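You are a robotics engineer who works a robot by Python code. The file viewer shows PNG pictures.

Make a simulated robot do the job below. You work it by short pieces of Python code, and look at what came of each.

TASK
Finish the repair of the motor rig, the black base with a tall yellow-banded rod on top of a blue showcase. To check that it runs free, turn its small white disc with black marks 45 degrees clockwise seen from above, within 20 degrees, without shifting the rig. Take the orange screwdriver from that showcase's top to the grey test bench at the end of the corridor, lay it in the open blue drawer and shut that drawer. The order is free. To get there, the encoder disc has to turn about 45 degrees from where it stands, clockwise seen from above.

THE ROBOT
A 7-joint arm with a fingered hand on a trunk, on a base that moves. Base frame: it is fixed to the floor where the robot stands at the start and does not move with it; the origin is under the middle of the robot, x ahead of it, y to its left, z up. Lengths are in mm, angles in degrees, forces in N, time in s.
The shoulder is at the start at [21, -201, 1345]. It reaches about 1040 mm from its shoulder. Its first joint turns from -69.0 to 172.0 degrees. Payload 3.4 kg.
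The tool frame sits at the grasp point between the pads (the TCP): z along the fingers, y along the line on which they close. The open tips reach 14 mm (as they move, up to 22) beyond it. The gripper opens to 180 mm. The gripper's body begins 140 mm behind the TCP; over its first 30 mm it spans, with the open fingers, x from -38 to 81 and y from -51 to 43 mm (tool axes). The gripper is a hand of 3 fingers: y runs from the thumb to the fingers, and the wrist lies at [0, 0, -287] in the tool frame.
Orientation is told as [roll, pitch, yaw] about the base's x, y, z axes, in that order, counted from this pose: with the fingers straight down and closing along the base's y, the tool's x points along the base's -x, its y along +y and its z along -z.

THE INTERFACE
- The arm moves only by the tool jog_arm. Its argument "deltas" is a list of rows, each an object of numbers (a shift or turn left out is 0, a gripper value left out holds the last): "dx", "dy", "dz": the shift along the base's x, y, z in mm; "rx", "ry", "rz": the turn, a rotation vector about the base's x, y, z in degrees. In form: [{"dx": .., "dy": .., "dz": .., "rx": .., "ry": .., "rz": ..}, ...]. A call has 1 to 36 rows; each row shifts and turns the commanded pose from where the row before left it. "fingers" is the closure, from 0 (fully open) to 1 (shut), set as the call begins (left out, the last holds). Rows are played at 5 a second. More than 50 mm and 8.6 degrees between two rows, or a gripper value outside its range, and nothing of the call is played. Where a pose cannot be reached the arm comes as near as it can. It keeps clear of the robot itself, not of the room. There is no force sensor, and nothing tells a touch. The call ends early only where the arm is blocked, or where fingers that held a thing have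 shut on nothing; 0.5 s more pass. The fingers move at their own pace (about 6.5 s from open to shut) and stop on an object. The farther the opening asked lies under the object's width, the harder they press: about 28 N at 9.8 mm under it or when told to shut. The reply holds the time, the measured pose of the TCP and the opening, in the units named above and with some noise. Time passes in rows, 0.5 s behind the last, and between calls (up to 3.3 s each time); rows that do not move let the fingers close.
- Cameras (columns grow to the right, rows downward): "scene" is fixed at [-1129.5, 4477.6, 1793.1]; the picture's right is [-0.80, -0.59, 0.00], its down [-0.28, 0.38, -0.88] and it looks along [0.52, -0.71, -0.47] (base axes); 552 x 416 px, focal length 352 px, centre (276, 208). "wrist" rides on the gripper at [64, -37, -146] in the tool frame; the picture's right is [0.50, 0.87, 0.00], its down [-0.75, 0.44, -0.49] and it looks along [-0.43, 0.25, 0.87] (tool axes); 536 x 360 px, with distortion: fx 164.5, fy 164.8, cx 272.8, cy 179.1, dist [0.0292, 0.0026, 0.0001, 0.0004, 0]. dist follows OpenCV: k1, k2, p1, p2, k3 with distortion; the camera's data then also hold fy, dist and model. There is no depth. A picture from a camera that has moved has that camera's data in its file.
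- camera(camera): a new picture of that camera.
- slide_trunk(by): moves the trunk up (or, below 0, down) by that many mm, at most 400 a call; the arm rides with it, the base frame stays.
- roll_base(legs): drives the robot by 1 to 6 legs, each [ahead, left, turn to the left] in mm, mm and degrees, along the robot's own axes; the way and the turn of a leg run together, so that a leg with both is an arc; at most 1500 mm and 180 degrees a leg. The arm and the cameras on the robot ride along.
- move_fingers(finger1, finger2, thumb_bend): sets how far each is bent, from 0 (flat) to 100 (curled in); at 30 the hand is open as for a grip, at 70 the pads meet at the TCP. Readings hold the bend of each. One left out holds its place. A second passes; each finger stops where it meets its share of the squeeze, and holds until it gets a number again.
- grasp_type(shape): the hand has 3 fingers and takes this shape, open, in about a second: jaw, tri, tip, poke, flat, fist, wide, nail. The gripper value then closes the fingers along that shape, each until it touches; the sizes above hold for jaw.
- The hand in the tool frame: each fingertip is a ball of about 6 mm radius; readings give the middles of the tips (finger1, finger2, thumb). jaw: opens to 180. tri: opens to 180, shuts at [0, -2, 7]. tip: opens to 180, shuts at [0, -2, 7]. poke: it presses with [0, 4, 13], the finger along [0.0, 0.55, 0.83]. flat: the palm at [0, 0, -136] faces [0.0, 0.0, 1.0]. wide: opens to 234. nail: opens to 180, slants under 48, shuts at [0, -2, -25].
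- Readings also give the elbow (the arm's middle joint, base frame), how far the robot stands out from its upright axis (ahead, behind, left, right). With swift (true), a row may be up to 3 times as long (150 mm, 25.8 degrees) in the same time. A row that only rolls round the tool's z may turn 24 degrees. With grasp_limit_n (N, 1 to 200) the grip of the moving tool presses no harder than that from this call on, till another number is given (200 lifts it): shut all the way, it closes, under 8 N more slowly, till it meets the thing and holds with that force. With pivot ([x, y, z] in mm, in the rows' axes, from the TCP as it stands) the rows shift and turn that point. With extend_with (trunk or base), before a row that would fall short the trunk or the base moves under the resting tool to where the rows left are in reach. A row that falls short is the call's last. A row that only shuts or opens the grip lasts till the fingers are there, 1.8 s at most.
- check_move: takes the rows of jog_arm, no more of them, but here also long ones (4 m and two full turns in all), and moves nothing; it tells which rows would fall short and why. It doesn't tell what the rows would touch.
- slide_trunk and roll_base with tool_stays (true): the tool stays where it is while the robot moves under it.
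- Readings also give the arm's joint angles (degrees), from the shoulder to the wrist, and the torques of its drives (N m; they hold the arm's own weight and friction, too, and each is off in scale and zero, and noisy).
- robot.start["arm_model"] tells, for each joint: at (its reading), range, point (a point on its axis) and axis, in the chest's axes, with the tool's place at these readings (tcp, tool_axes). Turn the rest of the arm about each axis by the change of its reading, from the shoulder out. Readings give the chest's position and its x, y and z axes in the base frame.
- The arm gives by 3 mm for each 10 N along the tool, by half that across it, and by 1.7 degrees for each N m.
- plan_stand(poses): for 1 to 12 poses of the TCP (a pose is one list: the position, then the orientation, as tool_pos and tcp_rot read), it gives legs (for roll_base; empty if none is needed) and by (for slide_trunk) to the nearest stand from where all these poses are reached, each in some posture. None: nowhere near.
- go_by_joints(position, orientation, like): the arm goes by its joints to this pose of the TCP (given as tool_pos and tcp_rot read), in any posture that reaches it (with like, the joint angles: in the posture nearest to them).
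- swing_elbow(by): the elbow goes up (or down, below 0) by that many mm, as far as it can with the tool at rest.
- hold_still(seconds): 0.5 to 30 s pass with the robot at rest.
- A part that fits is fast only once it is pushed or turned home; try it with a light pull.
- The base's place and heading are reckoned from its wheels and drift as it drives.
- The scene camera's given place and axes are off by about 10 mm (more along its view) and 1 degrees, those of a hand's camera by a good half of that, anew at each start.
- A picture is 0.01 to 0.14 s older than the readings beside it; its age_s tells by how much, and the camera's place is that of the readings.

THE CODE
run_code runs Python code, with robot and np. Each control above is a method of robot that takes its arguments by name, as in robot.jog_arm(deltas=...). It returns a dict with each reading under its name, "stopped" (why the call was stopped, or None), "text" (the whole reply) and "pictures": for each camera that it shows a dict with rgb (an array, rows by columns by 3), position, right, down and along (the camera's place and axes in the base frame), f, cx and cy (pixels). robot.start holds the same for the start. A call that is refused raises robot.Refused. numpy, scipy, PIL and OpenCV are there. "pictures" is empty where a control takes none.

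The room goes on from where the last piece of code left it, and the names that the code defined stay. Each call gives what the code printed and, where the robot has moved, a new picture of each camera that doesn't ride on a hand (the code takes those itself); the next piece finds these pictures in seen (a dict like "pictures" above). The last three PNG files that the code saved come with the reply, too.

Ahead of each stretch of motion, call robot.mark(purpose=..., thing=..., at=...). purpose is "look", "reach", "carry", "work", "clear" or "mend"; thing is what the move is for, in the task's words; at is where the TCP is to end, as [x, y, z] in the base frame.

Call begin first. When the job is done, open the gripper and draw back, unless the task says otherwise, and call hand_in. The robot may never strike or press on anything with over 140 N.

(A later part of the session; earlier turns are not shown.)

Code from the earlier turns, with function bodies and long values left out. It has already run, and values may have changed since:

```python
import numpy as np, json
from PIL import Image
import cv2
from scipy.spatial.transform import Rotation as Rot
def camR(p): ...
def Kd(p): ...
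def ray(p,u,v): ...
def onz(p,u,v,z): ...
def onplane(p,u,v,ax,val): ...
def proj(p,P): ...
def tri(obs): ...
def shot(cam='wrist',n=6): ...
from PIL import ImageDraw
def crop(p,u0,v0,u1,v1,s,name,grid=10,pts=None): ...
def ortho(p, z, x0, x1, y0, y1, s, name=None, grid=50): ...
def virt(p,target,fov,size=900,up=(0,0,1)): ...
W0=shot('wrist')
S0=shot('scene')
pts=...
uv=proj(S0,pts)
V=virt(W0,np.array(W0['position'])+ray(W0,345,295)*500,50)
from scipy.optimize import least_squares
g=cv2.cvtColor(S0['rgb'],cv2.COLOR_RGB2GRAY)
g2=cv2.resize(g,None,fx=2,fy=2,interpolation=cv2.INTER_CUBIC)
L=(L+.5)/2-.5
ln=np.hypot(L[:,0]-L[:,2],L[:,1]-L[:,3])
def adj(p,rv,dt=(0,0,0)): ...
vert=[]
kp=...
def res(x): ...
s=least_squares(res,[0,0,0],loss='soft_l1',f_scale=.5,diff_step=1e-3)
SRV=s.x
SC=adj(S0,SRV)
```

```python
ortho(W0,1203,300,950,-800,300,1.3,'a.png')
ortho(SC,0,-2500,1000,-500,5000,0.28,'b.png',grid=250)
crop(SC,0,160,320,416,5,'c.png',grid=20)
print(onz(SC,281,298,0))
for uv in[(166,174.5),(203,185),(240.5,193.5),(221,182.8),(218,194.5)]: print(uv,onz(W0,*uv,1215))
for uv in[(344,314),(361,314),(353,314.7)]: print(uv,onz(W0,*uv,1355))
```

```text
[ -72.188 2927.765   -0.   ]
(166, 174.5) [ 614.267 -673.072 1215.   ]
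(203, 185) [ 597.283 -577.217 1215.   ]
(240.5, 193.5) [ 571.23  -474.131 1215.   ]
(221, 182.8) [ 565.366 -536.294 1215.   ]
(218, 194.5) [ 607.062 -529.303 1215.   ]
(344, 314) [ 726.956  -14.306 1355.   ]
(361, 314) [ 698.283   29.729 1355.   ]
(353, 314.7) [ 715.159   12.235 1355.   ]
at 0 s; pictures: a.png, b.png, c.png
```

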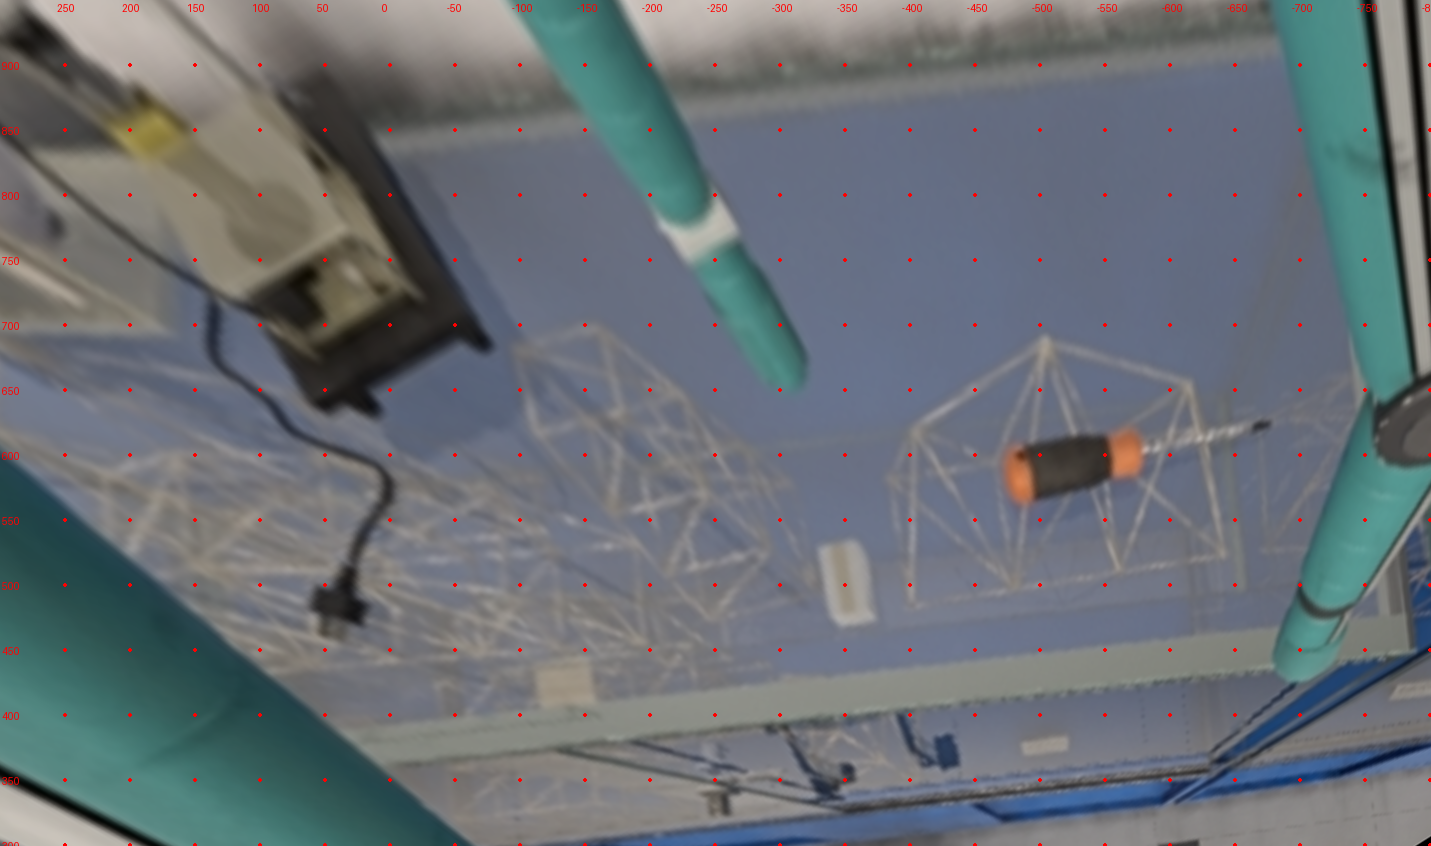

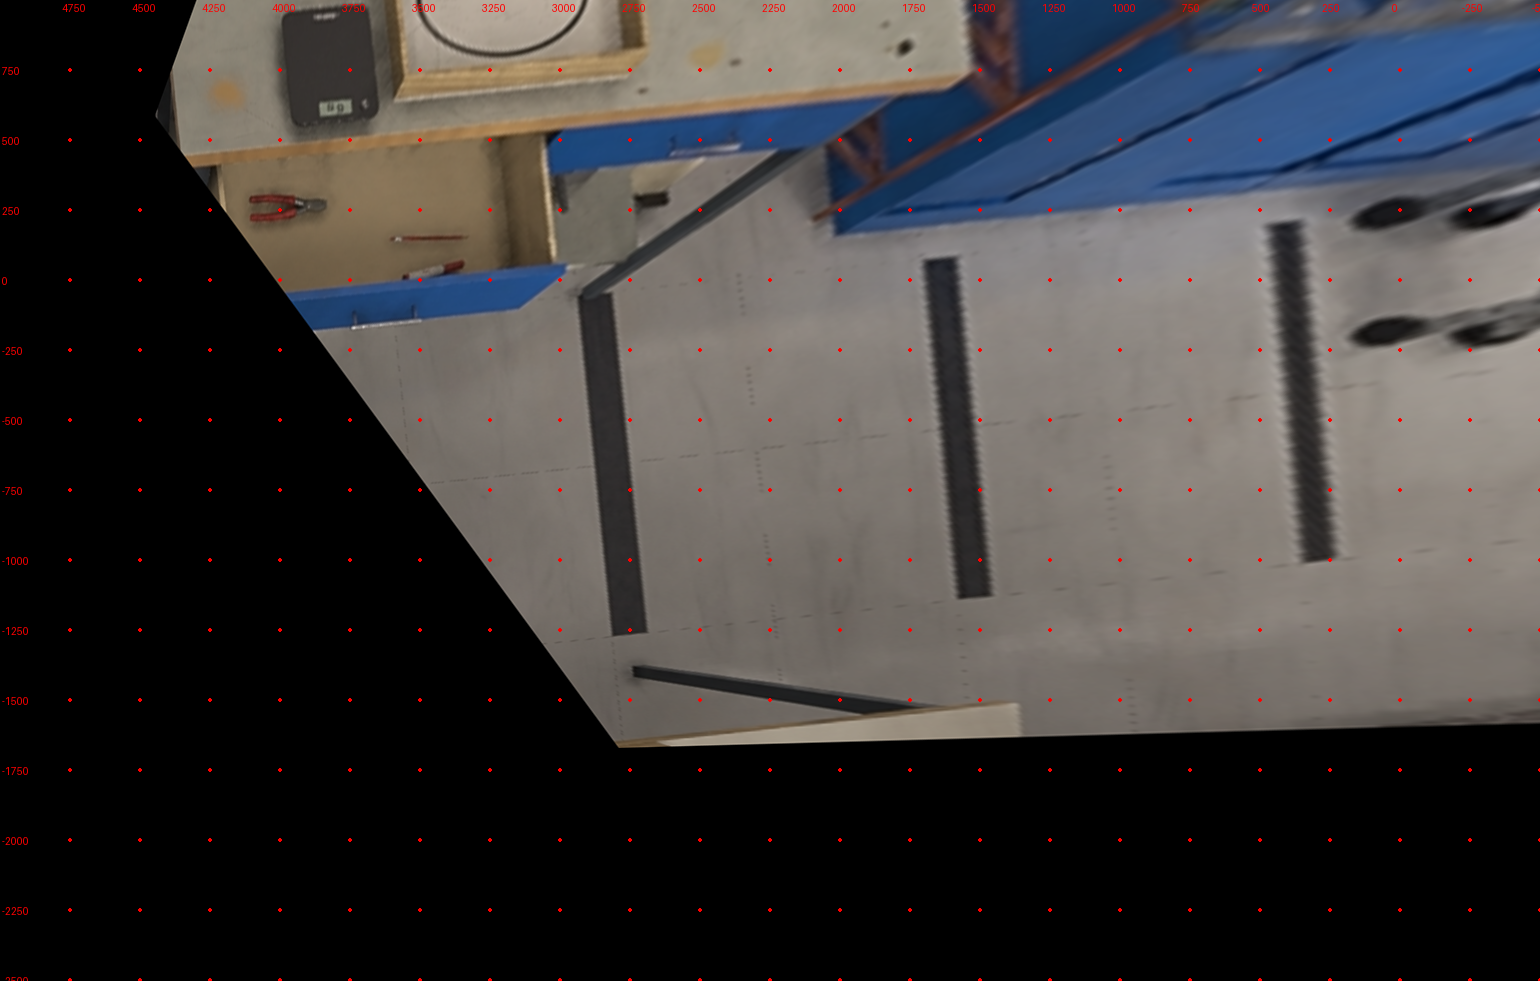

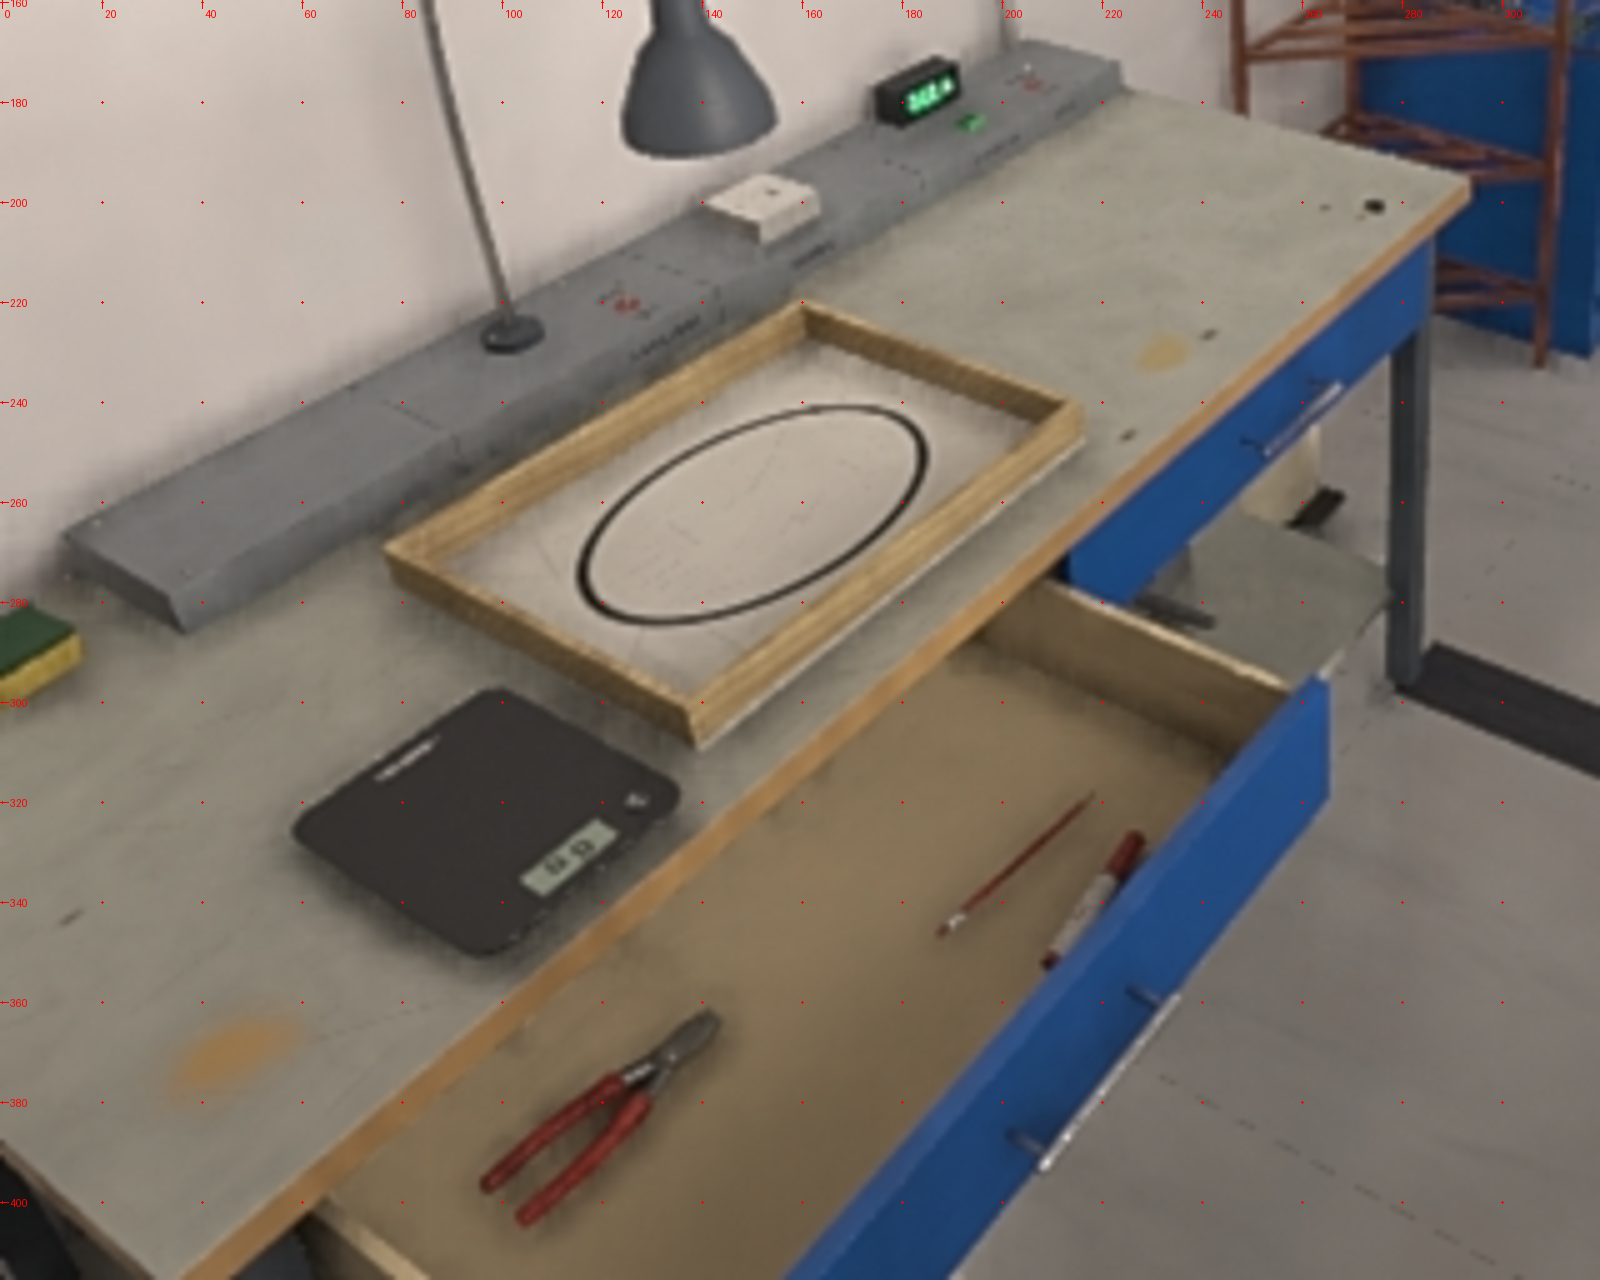

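```python
def vline(p,uvs):
    return [np.degrees(np.arctan2(*ray(p,*uv)[[1,0]])) for uv in uvs]
print('rod az wrist',vline(W0,[(328.3,295),(335.5,320),(347,359)]),'disc',vline(W0,[(353,314.7),(351,307),(347,295),(341.5,281)]))
print('rod az scene',vline(SC,[(367.7,12),(365,32),(362.5,58)]),'other',vline(SC,[(363,18),(361,33)]),'disc',vline(SC,[(368.5,52)]))
def isect(p,a,q,b):
    d1=np.array([np.cos(np.radians(a)),np.sin(np.radians(a))]);d2=np.array([np.cos(np.radians(b)),np.sin(np.radians(b))])
    t=np.linalg.solve(np.array([d1,-d2]).T,(np.array(q['position'])-p['position'])[:2]);return p['position'][:2]+t[0]*d1
rod=isect(W0,np.mean(vline(W0,[(328.3,295),(335.5,320),(347,359)])),SC,np.mean(vline(SC,[(367.7,12),(365,32),(362.5,58)])));print(rod, onplane(SC,368.3,7,1,rod[1]))
# hand geometry in tool frame
WT=dict(W0);WT.update(position=np.array([64,-37,-146.]),right=np.array([.5,.866,0]),down=np.array([-.7531,.4353,-.4933]),along=np.array([-.4276,.246,.8698]))
for name,e,uvs in[('thumb',np.array([0,-1.,0]),[(171,114),(108,153),(161,122),(135,168),(82,163),(160,358),(33,358)]),('f1',np.array([.866,.5,0]),[(379,112),(443,151),(401,112),(416,165),(472,163),(410,358),(535,355)])]:
    n=np.cross(e,[0,0,1])
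    for uv in uvs:
        r_=ray(WT,*uv);o=WT['position']
        out=[]
        for off in(0,10):
            t=(np.sign(o@n)*off-o@n)/(r_@n);P=o+t*r_;out.append((round(P@e,1),round(P[2],1)))
        print(name,uv,out)
AM=robot.start['arm_model']
def fk(q,chest=None,axes=None):
    R=np.eye(3);t=np.zeros(3);pts=[]
    for i in range(7):
        a=np.array(AM['axis'][i]);a=a/np.linalg.norm(a);p=np.array(AM['point'][i])
        pts.append(R@p+t)
        Ri=Rot.from_rotvec(a*np.radians(q[i]-AM['at'][i])).as_matrix()
        t=R@(p-Ri@p)+t;R=R@Ri
    P=R@np.array(AM['tcp'])+t;T=R@np.array(AM['tool_axes']).T
    if chest is not None:
        A=np.array(axes).T;return A@P+chest,A@T,np.array(pts)@A.T+chest
    return P,T,np.array(pts)
print(fk(AM['at'],robot.start['chest position'],robot.start['chest axes']))
for poses in ([[712,8,1360,0,0,0],[712,8,1360,0,0,-45],[712,8,1420,0,0,0]],[[712,8,1360,0,0,0],[712,8,1360,0,0,-45],[712,8,1420,0,0,0],[585,-525,1215,0,0,-78]]):
    print(robot.plan_stand(poses=poses)['text'])
```

```text
rod az wrist [np.float64(46.814731547884485), np.float64(46.92578275102986), np.float64(47.09791380019188)] disc [np.float64(51.708139285057165), np.float64(51.89842225014259), np.float64(51.98433772525552), np.float64(51.85465156422413)]
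rod az scene [np.float64(-66.88675374334342), np.float64(-66.84615967677264), np.float64(-66.93491747642693)] other [np.float64(-66.34383393420062), np.float64(-66.30650599947519)] disc [np.float64(-67.68209034802241)]
[781.567  -0.511] [ 781.822   -0.511 1832.626]
thumb (171, 114) [(np.float64(102.7), np.float64(8.7)), (np.float64(92.4), np.float64(-15.5))]
thumb (108, 153) [(np.float64(90.2), np.float64(-70.2)), (np.float64(81.9), np.float64(-82.0))]
thumb (161, 122) [(np.float64(98.0), np.float64(-14.5)), (np.float64(88.4), np.float64(-35.0))]
thumb (135, 168) [(np.float64(77.1), np.float64(-72.8)), (np.float64(70.8), np.float64(-84.2))]
thumb (82, 163) [(np.float64(90.3), np.float64(-81.9)), (np.float64(81.9), np.float64(-91.9))]
thumb (160, 358) [(np.float64(31.6), np.float64(-131.0)), (np.float64(32.4), np.float64(-133.4))]
thumb (33, 358) [(np.float64(53.5), np.float64(-132.7)), (np.float64(50.9), np.float64(-134.8))]
f1 (379, 112) [(np.float64(105.8), np.float64(8.5)), (np.float64(95.1), np.float64(-15.7))]
f1 (443, 151) [(np.float64(92.1), np.float64(-70.1)), (np.float64(83.5), np.float64(-81.9))]
f1 (401, 112) [(np.float64(110.7), np.float64(-11.5)), (np.float64(99.2), np.float64(-32.5))]
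f1 (416, 165) [(np.float64(79.6), np.float64(-72.0)), (np.float64(72.9), np.float64(-83.6))]
f1 (472, 163) [(np.float64(91.5), np.float64(-83.3)), (np.float64(82.9), np.float64(-93.1))]
f1 (410, 358) [(np.float64(36.5), np.float64(-131.4)), (np.float64(36.6), np.float64(-133.7))]
f1 (535, 355) [(np.float64(56.7), np.float64(-132.4)), (np.float64(53.6), np.float64(-134.5))]
(array([ 350.183, -487.179, 1466.166]), array([[-1.   ,  0.   ,  0.002],
       [ 0.   ,  1.   , -0.004],
       [-0.002, -0.004, -1.   ]]), array([[  22.607, -126.304, 1344.723],
       [  22.609, -201.205, 1344.738],
       [ 112.993, -180.268, 1413.389],
       [ 319.923, -159.835, 1587.63 ],
       [ 325.39 , -257.289, 1654.025],
       [ 349.493, -485.971, 1753.394],
       [ 349.608, -486.262, 1698.388]]))
legs: [[0.0, 75.0, 0.0], [0.0, 0.0, 60.0]]
by: 0.0
legs: [[0.0, 0.0, 60.0]]
by: 0.0
at 0 s; pictures: scene
```

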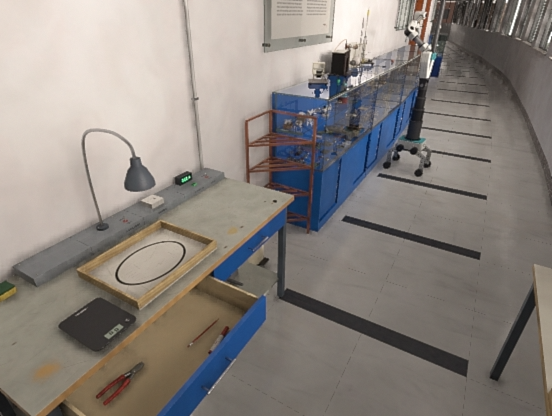

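```python
R0=np.diag([-1.,1,-1])
def RfromE(e): return Rot.from_euler('xyz',e,degrees=True).as_matrix()@R0
def EfromR(R): return Rot.from_matrix(R@R0).as_euler('xyz',degrees=True)
def Rz(a): return Rot.from_euler('z',a,degrees=True).as_matrix()
def ori(yaw,tilt=0,az=180):
    # wrist leans toward azimuth az
    ax=np.cross([0,0,1],[np.cos(np.radians(az)),np.sin(np.radians(az)),0])
    return Rot.from_rotvec(ax*np.radians(tilt)).as_matrix()@Rz(yaw)@R0
def rows_between(poses):
    rows=[]
    for (p0,Ra),(p1,Rb) in zip(poses[:-1],poses[1:]):
        d=np.array(p1)-p0;rv=np.degrees(Rot.from_matrix(Rb@Ra.T).as_rotvec())
        rows.append(dict(zip(['dx','dy','dz','rx','ry','rz'],[round(float(x),3) for x in list(d)+list(rv)])))
    return rows
def line(a,b,step=35,astep=6,n=None,ease=True):
    (p0,Ra),(p1,Rb)=a,b;p0=np.array(p0,float);p1=np.array(p1,float)
    rv=Rot.from_matrix(Rb@Ra.T).as_rotvec()
    if n is None: n=max(1,int(np.ceil(max(np.linalg.norm(p1-p0)/step,np.degrees(np.linalg.norm(rv))/astep))))
    t=np.linspace(0,1,n+1)
    if ease: t=0.5*t+0.5*(3*t*t-2*t**3)
    return [(p0+(p1-p0)*s,Rot.from_rotvec(rv*s).as_matrix()@Ra) for s in t]
def pose(r): return (np.array(r['tool_pos'],float),RfromE(r['tcp_rot']))
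last=robot.start
D=np.array([712,6,1355.])
for tilt in(12,15):
    Rg=ori(-28,tilt,205)
    G=D+[0,0,3]
    seq=[pose(last),(G-70*Rg[:,2],Rg),(G,Rg),(G,Rz(-45)@Rg),(G-60*(Rz(-45)@Rg)[:,2],Rz(-45)@Rg),(np.array([585,-525,1320]),ori(-78)),(np.array([585,-525,1215]),ori(-78))]
    print(robot.check_move(deltas=rows_between(seq))['text'])
```

```text
would fall short: row 2, 3, 4, 5 (row 2: the arm would meet the robot's body; short by 15.0 mm and 0.0 degrees; another posture of the arm reaches the last pose; with extend_with the robot looks for a place from which the rows are in reach)
fingertips at the last pose, as now bent (base frame): [[614.0, -433.0, 1208.0], [648.0, -595.0, 1208.0], [490.0, -543.0, 1208.0]]
would fall short: row 2, 3, 4, 5 (row 2: the arm would meet the robot's body; short by 60.0 mm and 0.0 degrees; another posture of the arm reaches the last pose; with extend_with the robot looks for a place from which the rows are in reach)
fingertips at the last pose, as now bent (base frame): [[614.0, -433.0, 1208.0], [648.0, -595.0, 1208.0], [490.0, -543.0, 1208.0]]
at 0 s; pictures: scene
```

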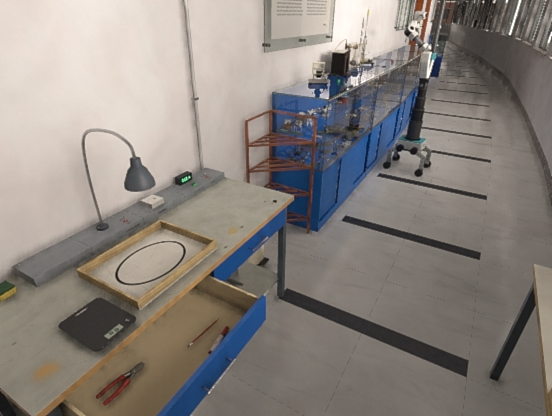

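```python
LIM=np.array(AM['range'])
CH0=np.array(robot.start['chest position']);AX0=np.array(robot.start['chest axes'])
def stand(x,y,h,dz):
    return Rz(h)@CH0+[x,y,dz],(Rz(h)@AX0.T).T
def ik(P,R,ch,q0,w=1.0):
    def f(q):
        p,T,_=fk(q,*ch)
        m=np.minimum(q-LIM[:,0],LIM[:,1]-q)
        return np.r_[p-P,300*Rot.from_matrix(T@R.T).as_rotvec(),0.002*(q-q0),w*0.03*np.maximum(0,30-m)]
    s=least_squares(f,np.clip(q0,LIM[:,0]+.1,LIM[:,1]-.1),bounds=(LIM[:,0],LIM[:,1]),max_nfev=60)
    return s.x,np.linalg.norm(s.fun[:6])
Rg=ori(-28,12,200);G=D+[0,0,3]
targets=[(G-60*Rg[:,2],Rg),(G,Rg),(G,Rz(-45)@Rg),(G-50*(Rz(-45)@Rg)[:,2],Rz(-45)@Rg),(np.array([585,-525,1300]),ori(-78)),(np.array([585,-525,1215]),ori(-78))]
for st in[(0,0,0,85),(0,100,0,85),(30,120,0,85),(20,100,6,85),(0,50,15,85),(20,100,6,0)]:
    q=np.array(AM['at']);print(st)
    for P,R in targets:
        q,e=ik(P,R,stand(*st),q);print('  ',q.round(0),round(e,1),fk(q,*stand(*st))[2][3].round(0))
print(robot.plan_stand(poses=[list(map(float,np.r_[P,EfromR(R)])) for P,R in targets])['text'])
```

```text
(0, 0, 0, 85)
   [133. -23. 147.  48.  44.  85. 111.] 18.1 [ 307.  -67. 1653.]
   [127. -23. 147.  48.  44.  81. 111.] 25.8 [ 327.  -67. 1626.]
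   [123. -23. 147.  34.  34.  87. 165.] 24.3 [ 341.  -67. 1602.]
   [127. -23. 147.  33.  34.  91. 166.] 18.3 [ 329.  -67. 1622.]
   [127.   4. 118.  72.  45.  77. 106.] 0.0 [ 339. -259. 1643.]
   [119.   3. 119.  78.  53.  70. 101.] 0.0 [ 365. -249. 1603.]
(0, 100, 0, 85)
   [139. -23. 143.  68.  47.  78.  95.] 0.0 [ 281.   31. 1685.]
   [136. -23. 146.  71.  47.  70.  95.] 0.0 [ 293.   33. 1670.]
   [133. -23. 147.  61.  37.  73. 149.] 9.8 [ 304.   33. 1657.]
   [137. -23. 147.  60.  35.  78. 150.] 5.4 [ 289.   33. 1675.]
   [122.  20. 117.  49.  43.  84. 108.] 0.0 [ 330. -262. 1600.]
   [115.  18. 117.  58.  51.  77. 103.] 0.0 [ 354. -247. 1565.]
(30, 120, 0, 85)
   [145. -23. 146.  77.  45.  74.  92.] 0.0 [ 284.   53. 1708.]
   [140. -23. 147.  78.  47.  69.  90.] 6.7 [ 306.   53. 1688.]
   [137. -23. 147.  69.  37.  72. 144.] 21.3 [ 319.   53. 1675.]
   [141. -23. 147.  67.  36.  77. 145.] 16.9 [ 303.   53. 1691.]
   [125.  21. 117.  54.  40.  82. 105.] 0.0 [ 348. -247. 1615.]
   [117.  19. 117.  62.  49.  74.  99.] 0.0 [ 374. -234. 1579.]
(20, 100, 6, 85)
   [143. -23. 140.  80.  48.  75.  91.] 0.0 [ 285.   57. 1705.]
   [140. -23. 143.  83.  50.  68.  90.] 0.0 [ 300.   60. 1691.]
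   [141. -23. 147.  78.  36.  66. 145.] 1.4 [ 298.   62. 1691.]
   [144. -23. 146.  75.  35.  71. 146.] 0.0 [ 284.   60. 1705.]
   [131.  24. 117.  61.  35.  77. 105.] 0.0 [ 348. -251. 1641.]
   [123.  22. 117.  68.  44.  70.  99.] 0.0 [ 378. -239. 1603.]
(0, 50, 15, 85)
   [103. -23.  68.  71.  96. 115.  86.] 33.6 [ 384.   72. 1523.]
   [ 92. -23.  60.  75. 106. 115.  86.] 32.6 [ 394.   76. 1459.]
   [ 89. -23.  52.  71. 105. 115. 135.] 33.7 [ 393.   79. 1444.]
   [ 99. -23.  60.  65.  96. 115. 136.] 38.0 [ 388.   75. 1502.]
   [119.  18.  93.  77.  61.  86.  91.] 0.0 [ 416. -199. 1599.]
   [113.  18.  99.  82.  65.  78.  88.] 0.0 [ 431. -196. 1565.]
(20, 100, 6, 0)
   [142. -22. 129.  67.  51.  89.  93.] 0.0 [ 292.   50. 1618.]
   [141. -23. 135.  73.  50.  81.  92.] 0.0 [ 297.   57. 1611.]
   [142. -23. 140.  68.  38.  79. 145.] 0.0 [ 293.   58. 1613.]
   [142. -23. 136.  63.  39.  86. 146.] 0.0 [ 289.   56. 1617.]
   [136.  27. 117.  49.  28.  88. 111.] 0.0 [ 324. -269. 1572.]
   [131.  24. 117.  61.  35.  77. 105.] 0.0 [ 349. -251. 1556.]
legs: [[0.0, -75.0, 0.0], [0.0, 0.0, 60.0]]
by: 0.0
at 0 s; pictures: scene
```

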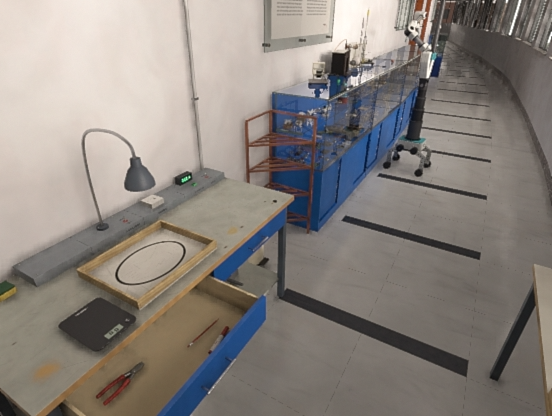

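```python
for st in[(-50,30,25,0),(-60,30,35,0),(-60,30,45,0),(-60,0,60,0),(-60,30,45,80)]:
    q=np.array(AM['at']);print(st)
    for P,R in [pose(last)]+targets:
        q,e=ik(P,R,stand(*st),q);print('  ',q.round(0),round(e,1),fk(q,*stand(*st))[2][3].round(0))
print('front',[onz(SC,*uv,0).round() for uv in[(317,230),(370,169.5),(386,152)]])
for uv in[(310,98),(312,103),(342,44),(340,117)]: print(onz(W0,*uv,50))
crop(W0,220,20,400,160,8,'a.png')
```

```text
(-50, 30, 25, 0)
   [148.   9.  65.  86.  33.  99.   1.] 0.0 [ 264. -147. 1670.]
   [138. -10. 120.  62.  48.  88. 101.] 0.0 [ 287.    5. 1616.]
   [136. -10. 124.  68.  48.  81.  99.] 0.0 [ 291.   15. 1606.]
   [133. -13. 120.  63.  44.  83. 148.] 0.0 [ 294.   37. 1589.]
   [135. -11. 120.  56.  41.  89. 151.] 0.0 [ 292.   21. 1602.]
   [141.  30.  97.  60.  36.  86. 108.] 0.0 [ 335. -258. 1586.]
   [137.  31. 103.  69.  37.  75. 105.] 0.0 [ 349. -253. 1570.]
(-60, 30, 35, 0)
   [150.  18.  52.  86.  35. 100.  -4.] 0.0 [ 289. -142. 1665.]
   [134.  -7. 102.  70.  56.  91.  92.] 0.0 [ 296.   56. 1606.]
   [140.  -3. 121.  74.  43.  76.  98.] 0.0 [ 291.   22. 1630.]
   [132.  -9. 110.  71.  46.  82. 142.] 0.0 [ 296.   72. 1595.]
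   [139.  -5. 118.  64.  36.  85. 149.] 0.0 [ 288.   36. 1625.]
   [142.  37.  81.  62.  43.  88. 101.] 0.0 [ 364. -232. 1574.]
   [138.  38.  88.  71.  45.  78.  98.] 0.0 [ 380. -226. 1557.]
(-60, 30, 45, 0)
   [154.  27.  36.  85.  37. 101.  -9.] 0.0 [ 323. -140. 1656.]
   [138.  -2.  98.  77.  51.  88.  89.] 0.0 [ 296.   75. 1629.]
   [143.   1. 112.  82.  42.  75.  93.] 0.0 [ 294.   48. 1644.]
   [131.  -6.  98.  80.  51.  82. 135.] 0.0 [ 304.  118. 1592.]
   [140.  -3. 106.  73.  38.  83. 143.] 0.0 [ 288.   74. 1634.]
   [144.  45.  63.  64.  52.  92.  94.] 0.0 [ 401. -208. 1556.]
   [140.  46.  72.  73.  53.  81.  91.] 0.0 [ 416. -200. 1537.]
(-60, 0, 60, 0)
   [163.  34.  16.  85.  38. 102. -14.] 0.0 [ 351. -139. 1653.]
   [140.   5.  85.  84.  51.  87.  85.] 0.0 [ 302.  101. 1636.]
   [140.   5.  92.  90.  50.  77.  85.] 0.0 [ 306.   98. 1635.]
   [126.   2.  81.  88.  56.  85. 127.] 0.0 [ 320.  161. 1574.]
   [136.   2.  86.  82.  45.  85. 134.] 0.0 [ 299.  125. 1622.]
   [151.  58.  35.  69.  64.  98.  84.] 0.0 [ 452. -188. 1522.]
   [142.  60.  48.  78.  66.  89.  81.] 0.0 [ 468. -176. 1495.]
(-60, 30, 45, 80)
   [147.  29.  41.  98.  42.  93. -15.] 0.0 [ 357. -128. 1710.]
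   [133.  -5. 100.  89.  57.  80.  83.] 0.0 [ 299.  108. 1684.]
   [138.  -1. 113.  91.  50.  66.  87.] 0.0 [ 305.   74. 1703.]
   [128.  -7. 104.  89.  53.  72. 132.] 0.0 [ 305.  133. 1656.]
   [138.  -4. 111.  84.  40.  72. 140.] 0.0 [ 287.   92. 1704.]
   [140.  46.  71.  73.  53.  82.  91.] 0.0 [ 415. -201. 1619.]
   [137.  49.  80.  78.  54.  72.  89.] 0.0 [ 426. -207. 1596.]
front [array([ 172., 1998.,    0.]), array([348., 331.,   0.]), array([ 420., -427.,    0.])]
[ 215.102 -208.793   50.   ]
[ 237.358 -170.981   50.   ]
[-180.404 -216.502   50.   ]
[205.261 113.57   50.   ]
at 0 s; pictures: a.png
```

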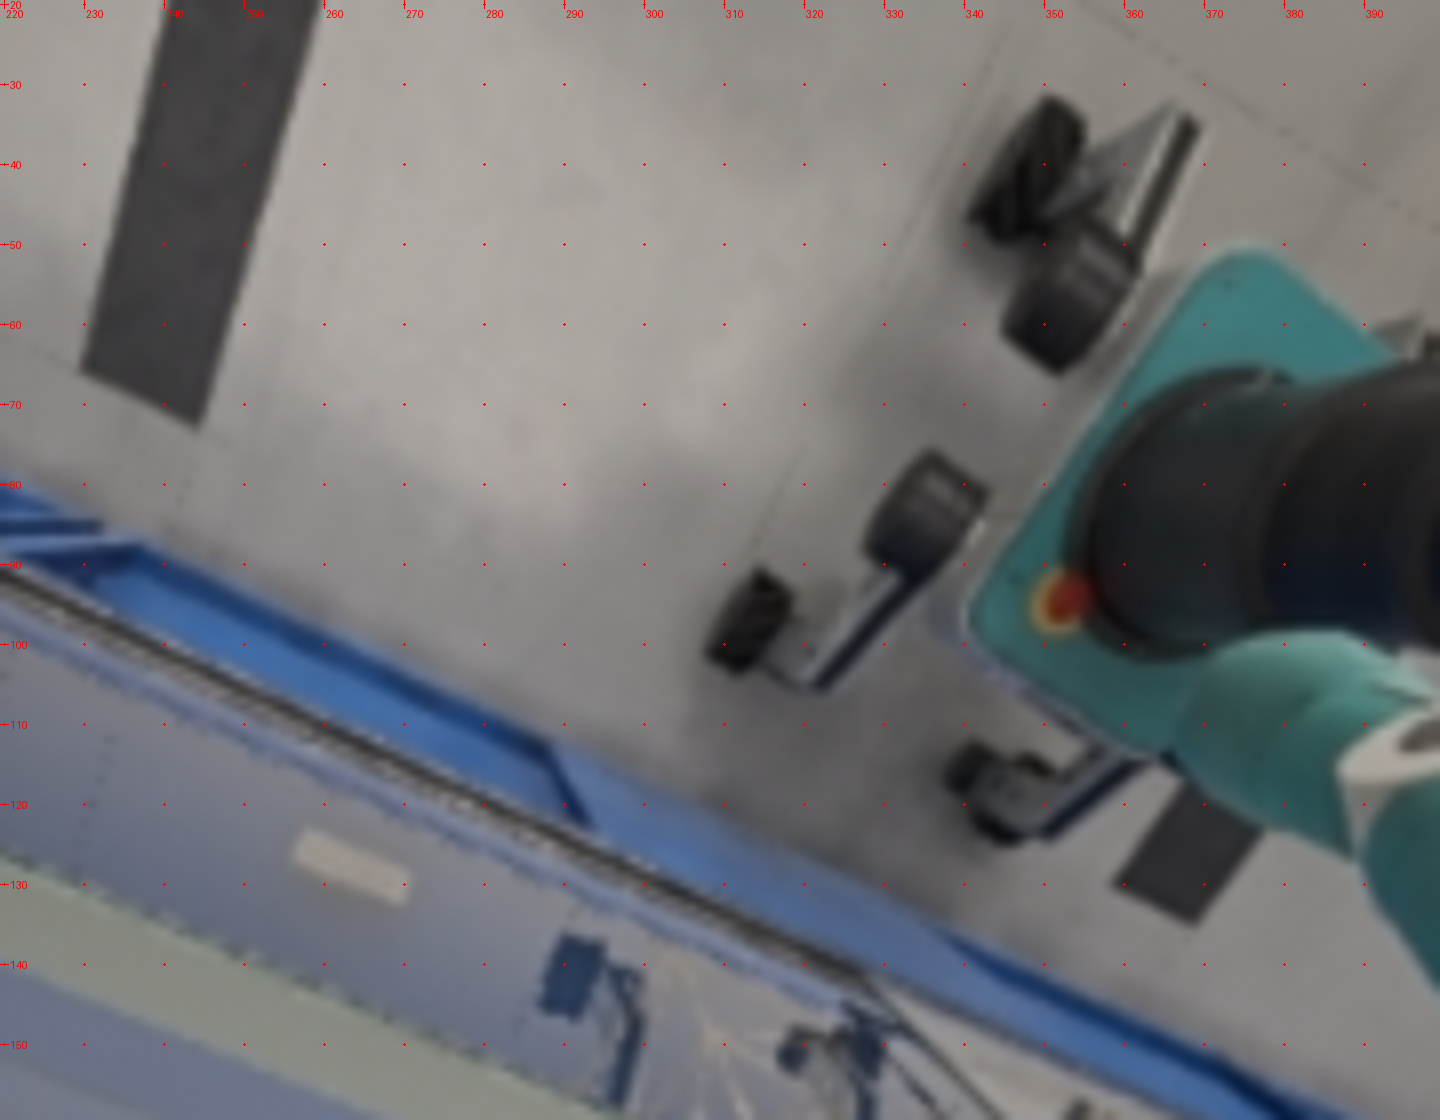

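```python
robot.mark(purpose='reach',thing='white encoder disc of the motor rig',at=[712,6,1358])
last=robot.roll_base(legs=[[-60,30,40]]);print(last['text'])
W1=shot('wrist');print({k:v for k,v in W1.items() if k!='rgb'})
Image.fromarray(W1['rgb']).resize((1608,1080),Image.LANCZOS).save('a.png')
u,v=proj(W1,D);print(u,v)
crop(W1,int(u)-60,max(0,int(v)-80),int(u)+60,min(360,int(v)+50),9,'b.png')
```

```text
time_s: 2.5
tool_pos: [522.2, -139.9, 1463.8]
tcp_rot: [0.1, 0.1, 40.4]
finger_gap: 180.0
shape: jaw
bend: [30.0, 30.0, 30.0]
fingertips: [[82.2, 47.9, 7.5], [-82.2, 48.4, 7.1], [-0.5, -96.3, 7.5]]
joint angles: [127.5, -10.3, 64.5, 92.9, 47.6, 114.0, -10.7]
joint torques: [16.08, -3.4, -7.35, -4.97, 0.7, 0.07, 0.17]
elbow: [281.5, 90.1, 1587.2]
trunk travel left (down, up): [-451.0, 91.0]
robot x, y, heading: [-67.8, 10.9, 40.2]
stands out: [445.0, 279.0, 270.0, 597.0]
chest position: [-59.4, 8.0, 1345.6]
chest axes: [[0.763, 0.6464, -0.007], [-0.6464, 0.763, 0.0035], [0.0076, 0.0018, 1.0]]
{'position': array([ 496.8, -211. , 1611.1]), 'right': array([-0.941,  0.337,  0.001]), 'down': array([0.294, 0.819, 0.493]), 'along': array([ 0.165,  0.464, -0.87 ]), 'f': 164.5, 'cx': 272.8, 'cy': 179.1, 'fy': 164.8, 'dist': array([0.029, 0.003, 0.   , 0.   , 0.   ]), 'model': 'radial', 'age_s': 0.113}
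212.97321117726318 232.1526079357587
at 2 s; pictures: scene, a.png, b.png
```

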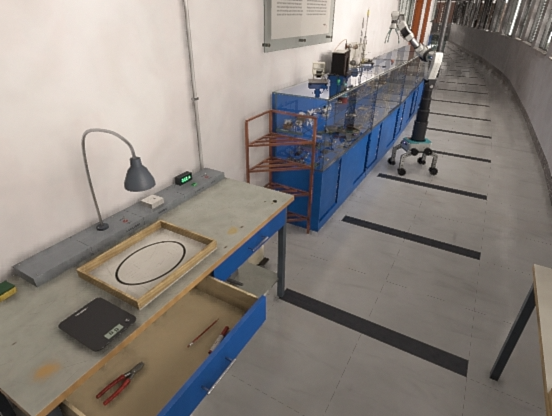

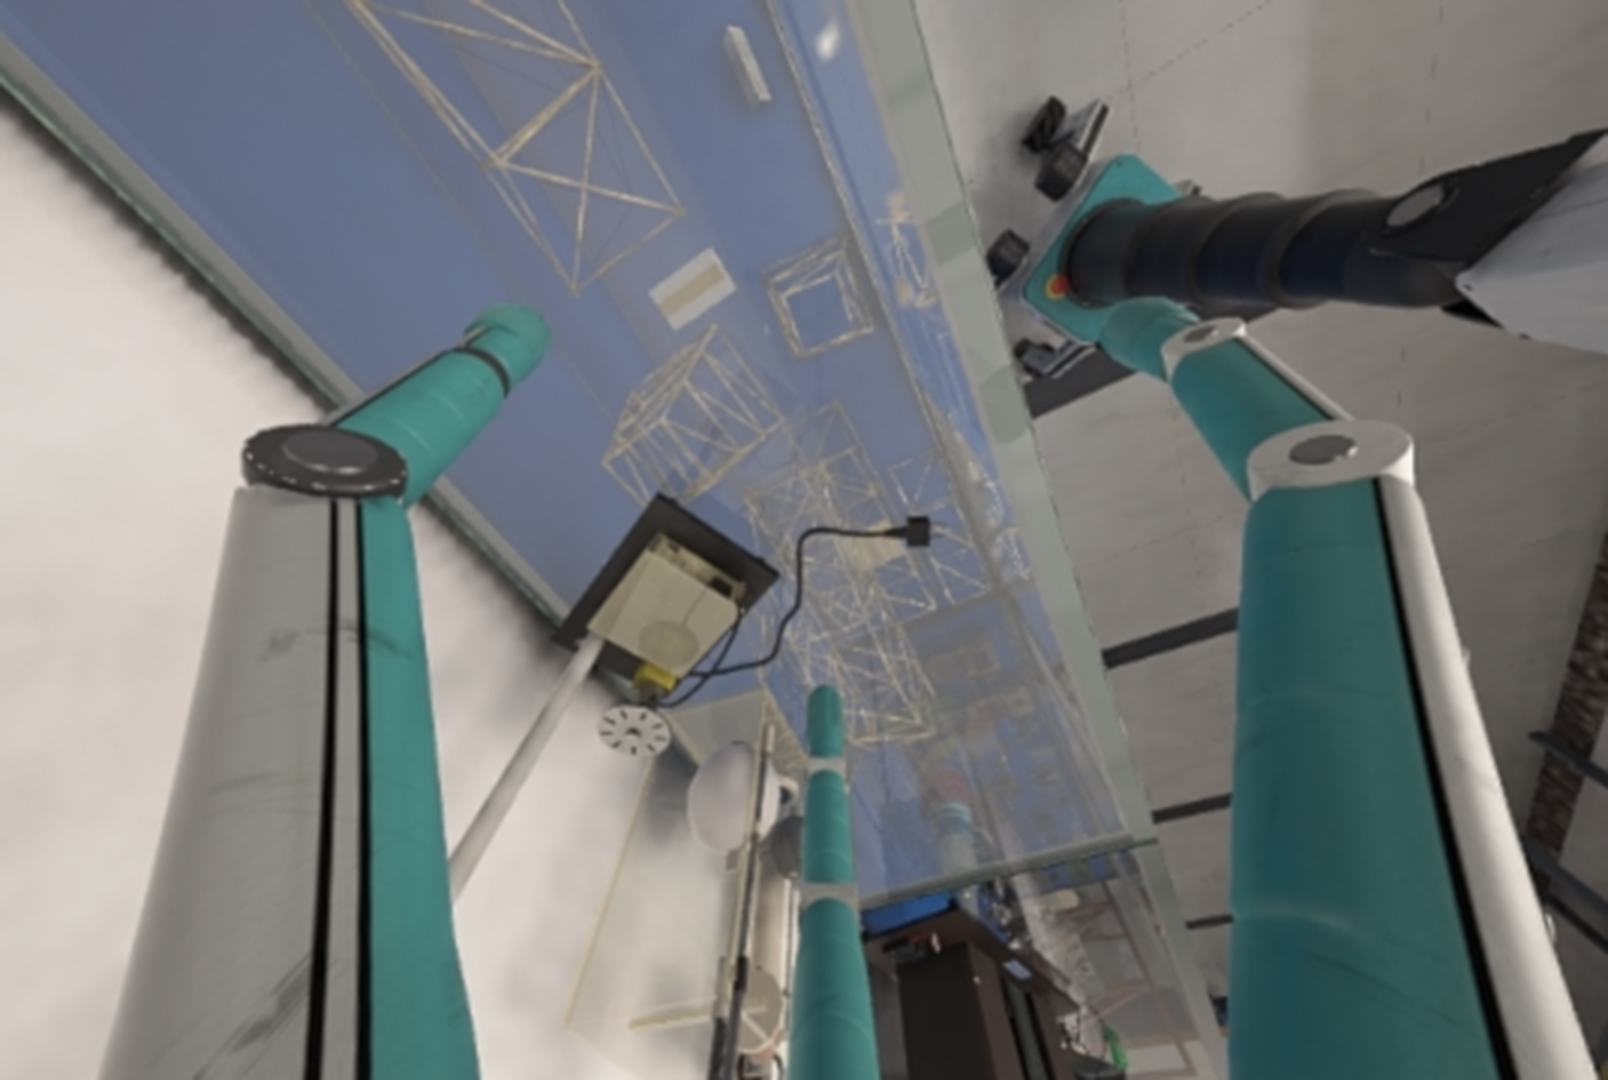

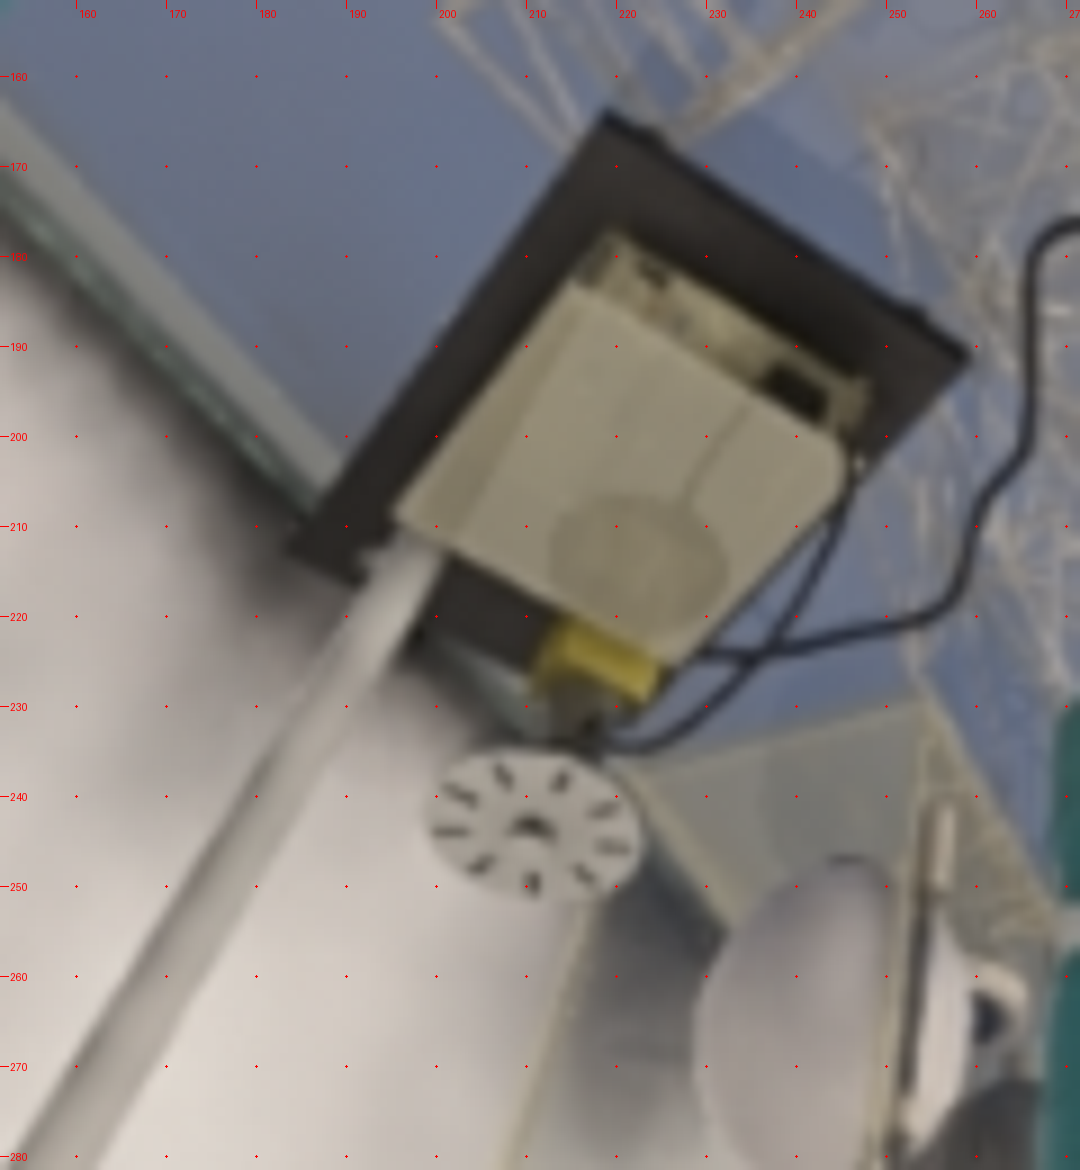

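```python
R1=last
for n,a,b in[('disc',(352.5,314),(210.7,243.2)),('plate corner L',(359,261.5),(259.3,191)),('plate corner R',(323,261),(218.5,164.5)),('plate back R',(316,292),(182.8,212.5)),('plug',(387,235),(305.5,176.7)),('top R',(330.5,276.5),(215.8,183.5)),('top L',(358,276.5),(247,201)),('yellow',(352,297),(223.5,229.5)),('acryl',(369,277.5),(254,228.5)),('cable',(362,312),(225,234))]:
    print(n,tri([(W0,*a),(W1,*b)]))
print(vline(W1,[(197,214),(178,248),(157.5,280)]))
print('rod',isect(W0,46.95,W1,np.mean(vline(W1,[(197,214),(178,248),(157.5,280)]))))
print('rod sides',vline(W1,[(153,280),(163,280)]))
```

```text
disc (array([ 754.998,   58.821, 1330.691]), [array([-0.411,  0.242]), array([ 0.718, -0.046])])
plate corner L (array([ 613.971,   13.94 , 1234.349]), [array([-0.62 ,  0.133]), array([0.762, 0.169])])
plate corner R (array([ 681.016,  -93.545, 1231.954]), [array([-0.501,  0.289]), array([0.883, 0.084])])
plate back R (array([ 855.38 ,    7.386, 1233.233]), [array([-0.127,  0.118]), array([ 0.279, -0.033])])
plug (array([ 482.733,   29.949, 1207.069]), [array([-0.896,  0.027]), array([0.866, 0.306])])
top R (array([ 692.631,  -64.392, 1272.012]), [array([-0.287,  0.167]), array([0.513, 0.03 ])])
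top L (array([ 640.152,    6.805, 1276.568]), [array([-0.942,  0.264]), array([1.268, 0.204])])
yellow (array([ 738.565,   68.474, 1283.267]), [array([-0.445,  0.197]), array([0.678, 0.021])])
acryl (array([ 698.873,  170.144, 1201.648]), [array([-0.608,  0.095]), array([0.675, 0.152])])
cable (array([ 687.093,   19.444, 1356.587]), [array([-0.65 ,  0.266]), array([1.03 , 0.035])])
[np.float64(36.24538442248396), np.float64(36.61344689693155), np.float64(36.28059954953891)]
rod [779.269  -2.9  ]
rod sides [np.float64(35.27000354886289), np.float64(37.551585789746476)]
at 2 s; pictures: none, as the robot has not moved
```

```python
def go(path,**kw):
    global last,cmd
    rows=rows_between(path)
    c=robot.check_move(deltas=rows)['text']
    if 'would fall short' in c and not kw.pop('force',False):
        print('NOT MOVED',c);return False
    last=robot.jog_arm(deltas=rows,**kw);cmd=path[-1]
    print({k:last[k] for k in('stopped','time_s','tool_pos','tcp_rot','finger_gap','bend','fingertips','joint angles','joint torques')}, 'aim',cmd[0].round(1),EfromR(cmd[1]).round(1))
    return last['stopped'] is None
D=np.array([754,58,1331.])
go(line(pose(last),(np.array([695,45,1425.]),ori(10,14,165)),n=16),fingers=0.58)
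W2=shot('wrist')
Image.fromarray(W2['rgb']).resize((1608,1080),Image.LANCZOS).save('a.png')
u,v=proj(W2,D);print(u,v)
crop(W2,int(u)-70,max(0,int(v)-80),int(u)+70,min(360,int(v)+50),9,'b.png')
```

```text
{'stopped': None, 'time_s': 6.9, 'tool_pos': [692.5, 45.4, 1427.3], 'tcp_rot': [-6.0, -12.5, 10.7], 'finger_gap': 75.6, 'bend': [53.0, 53.0, 53.0], 'fingertips': [[38.1, 22.0, 6.9], [-37.4, 22.2, 6.6], [-0.1, -44.0, 7.1]], 'joint angles': [121.0, -13.0, 79.3, 71.7, 67.9, 100.7, 54.0], 'joint torques': [21.77, -1.54, -8.2, -2.9, 0.65, -0.07, 0.08]} aim [ 695.   45. 1425.] [ -6.  -12.7  10.7]
267.02168234015545 164.48597417330433
at 7 s; pictures: scene, a.png, b.png
```

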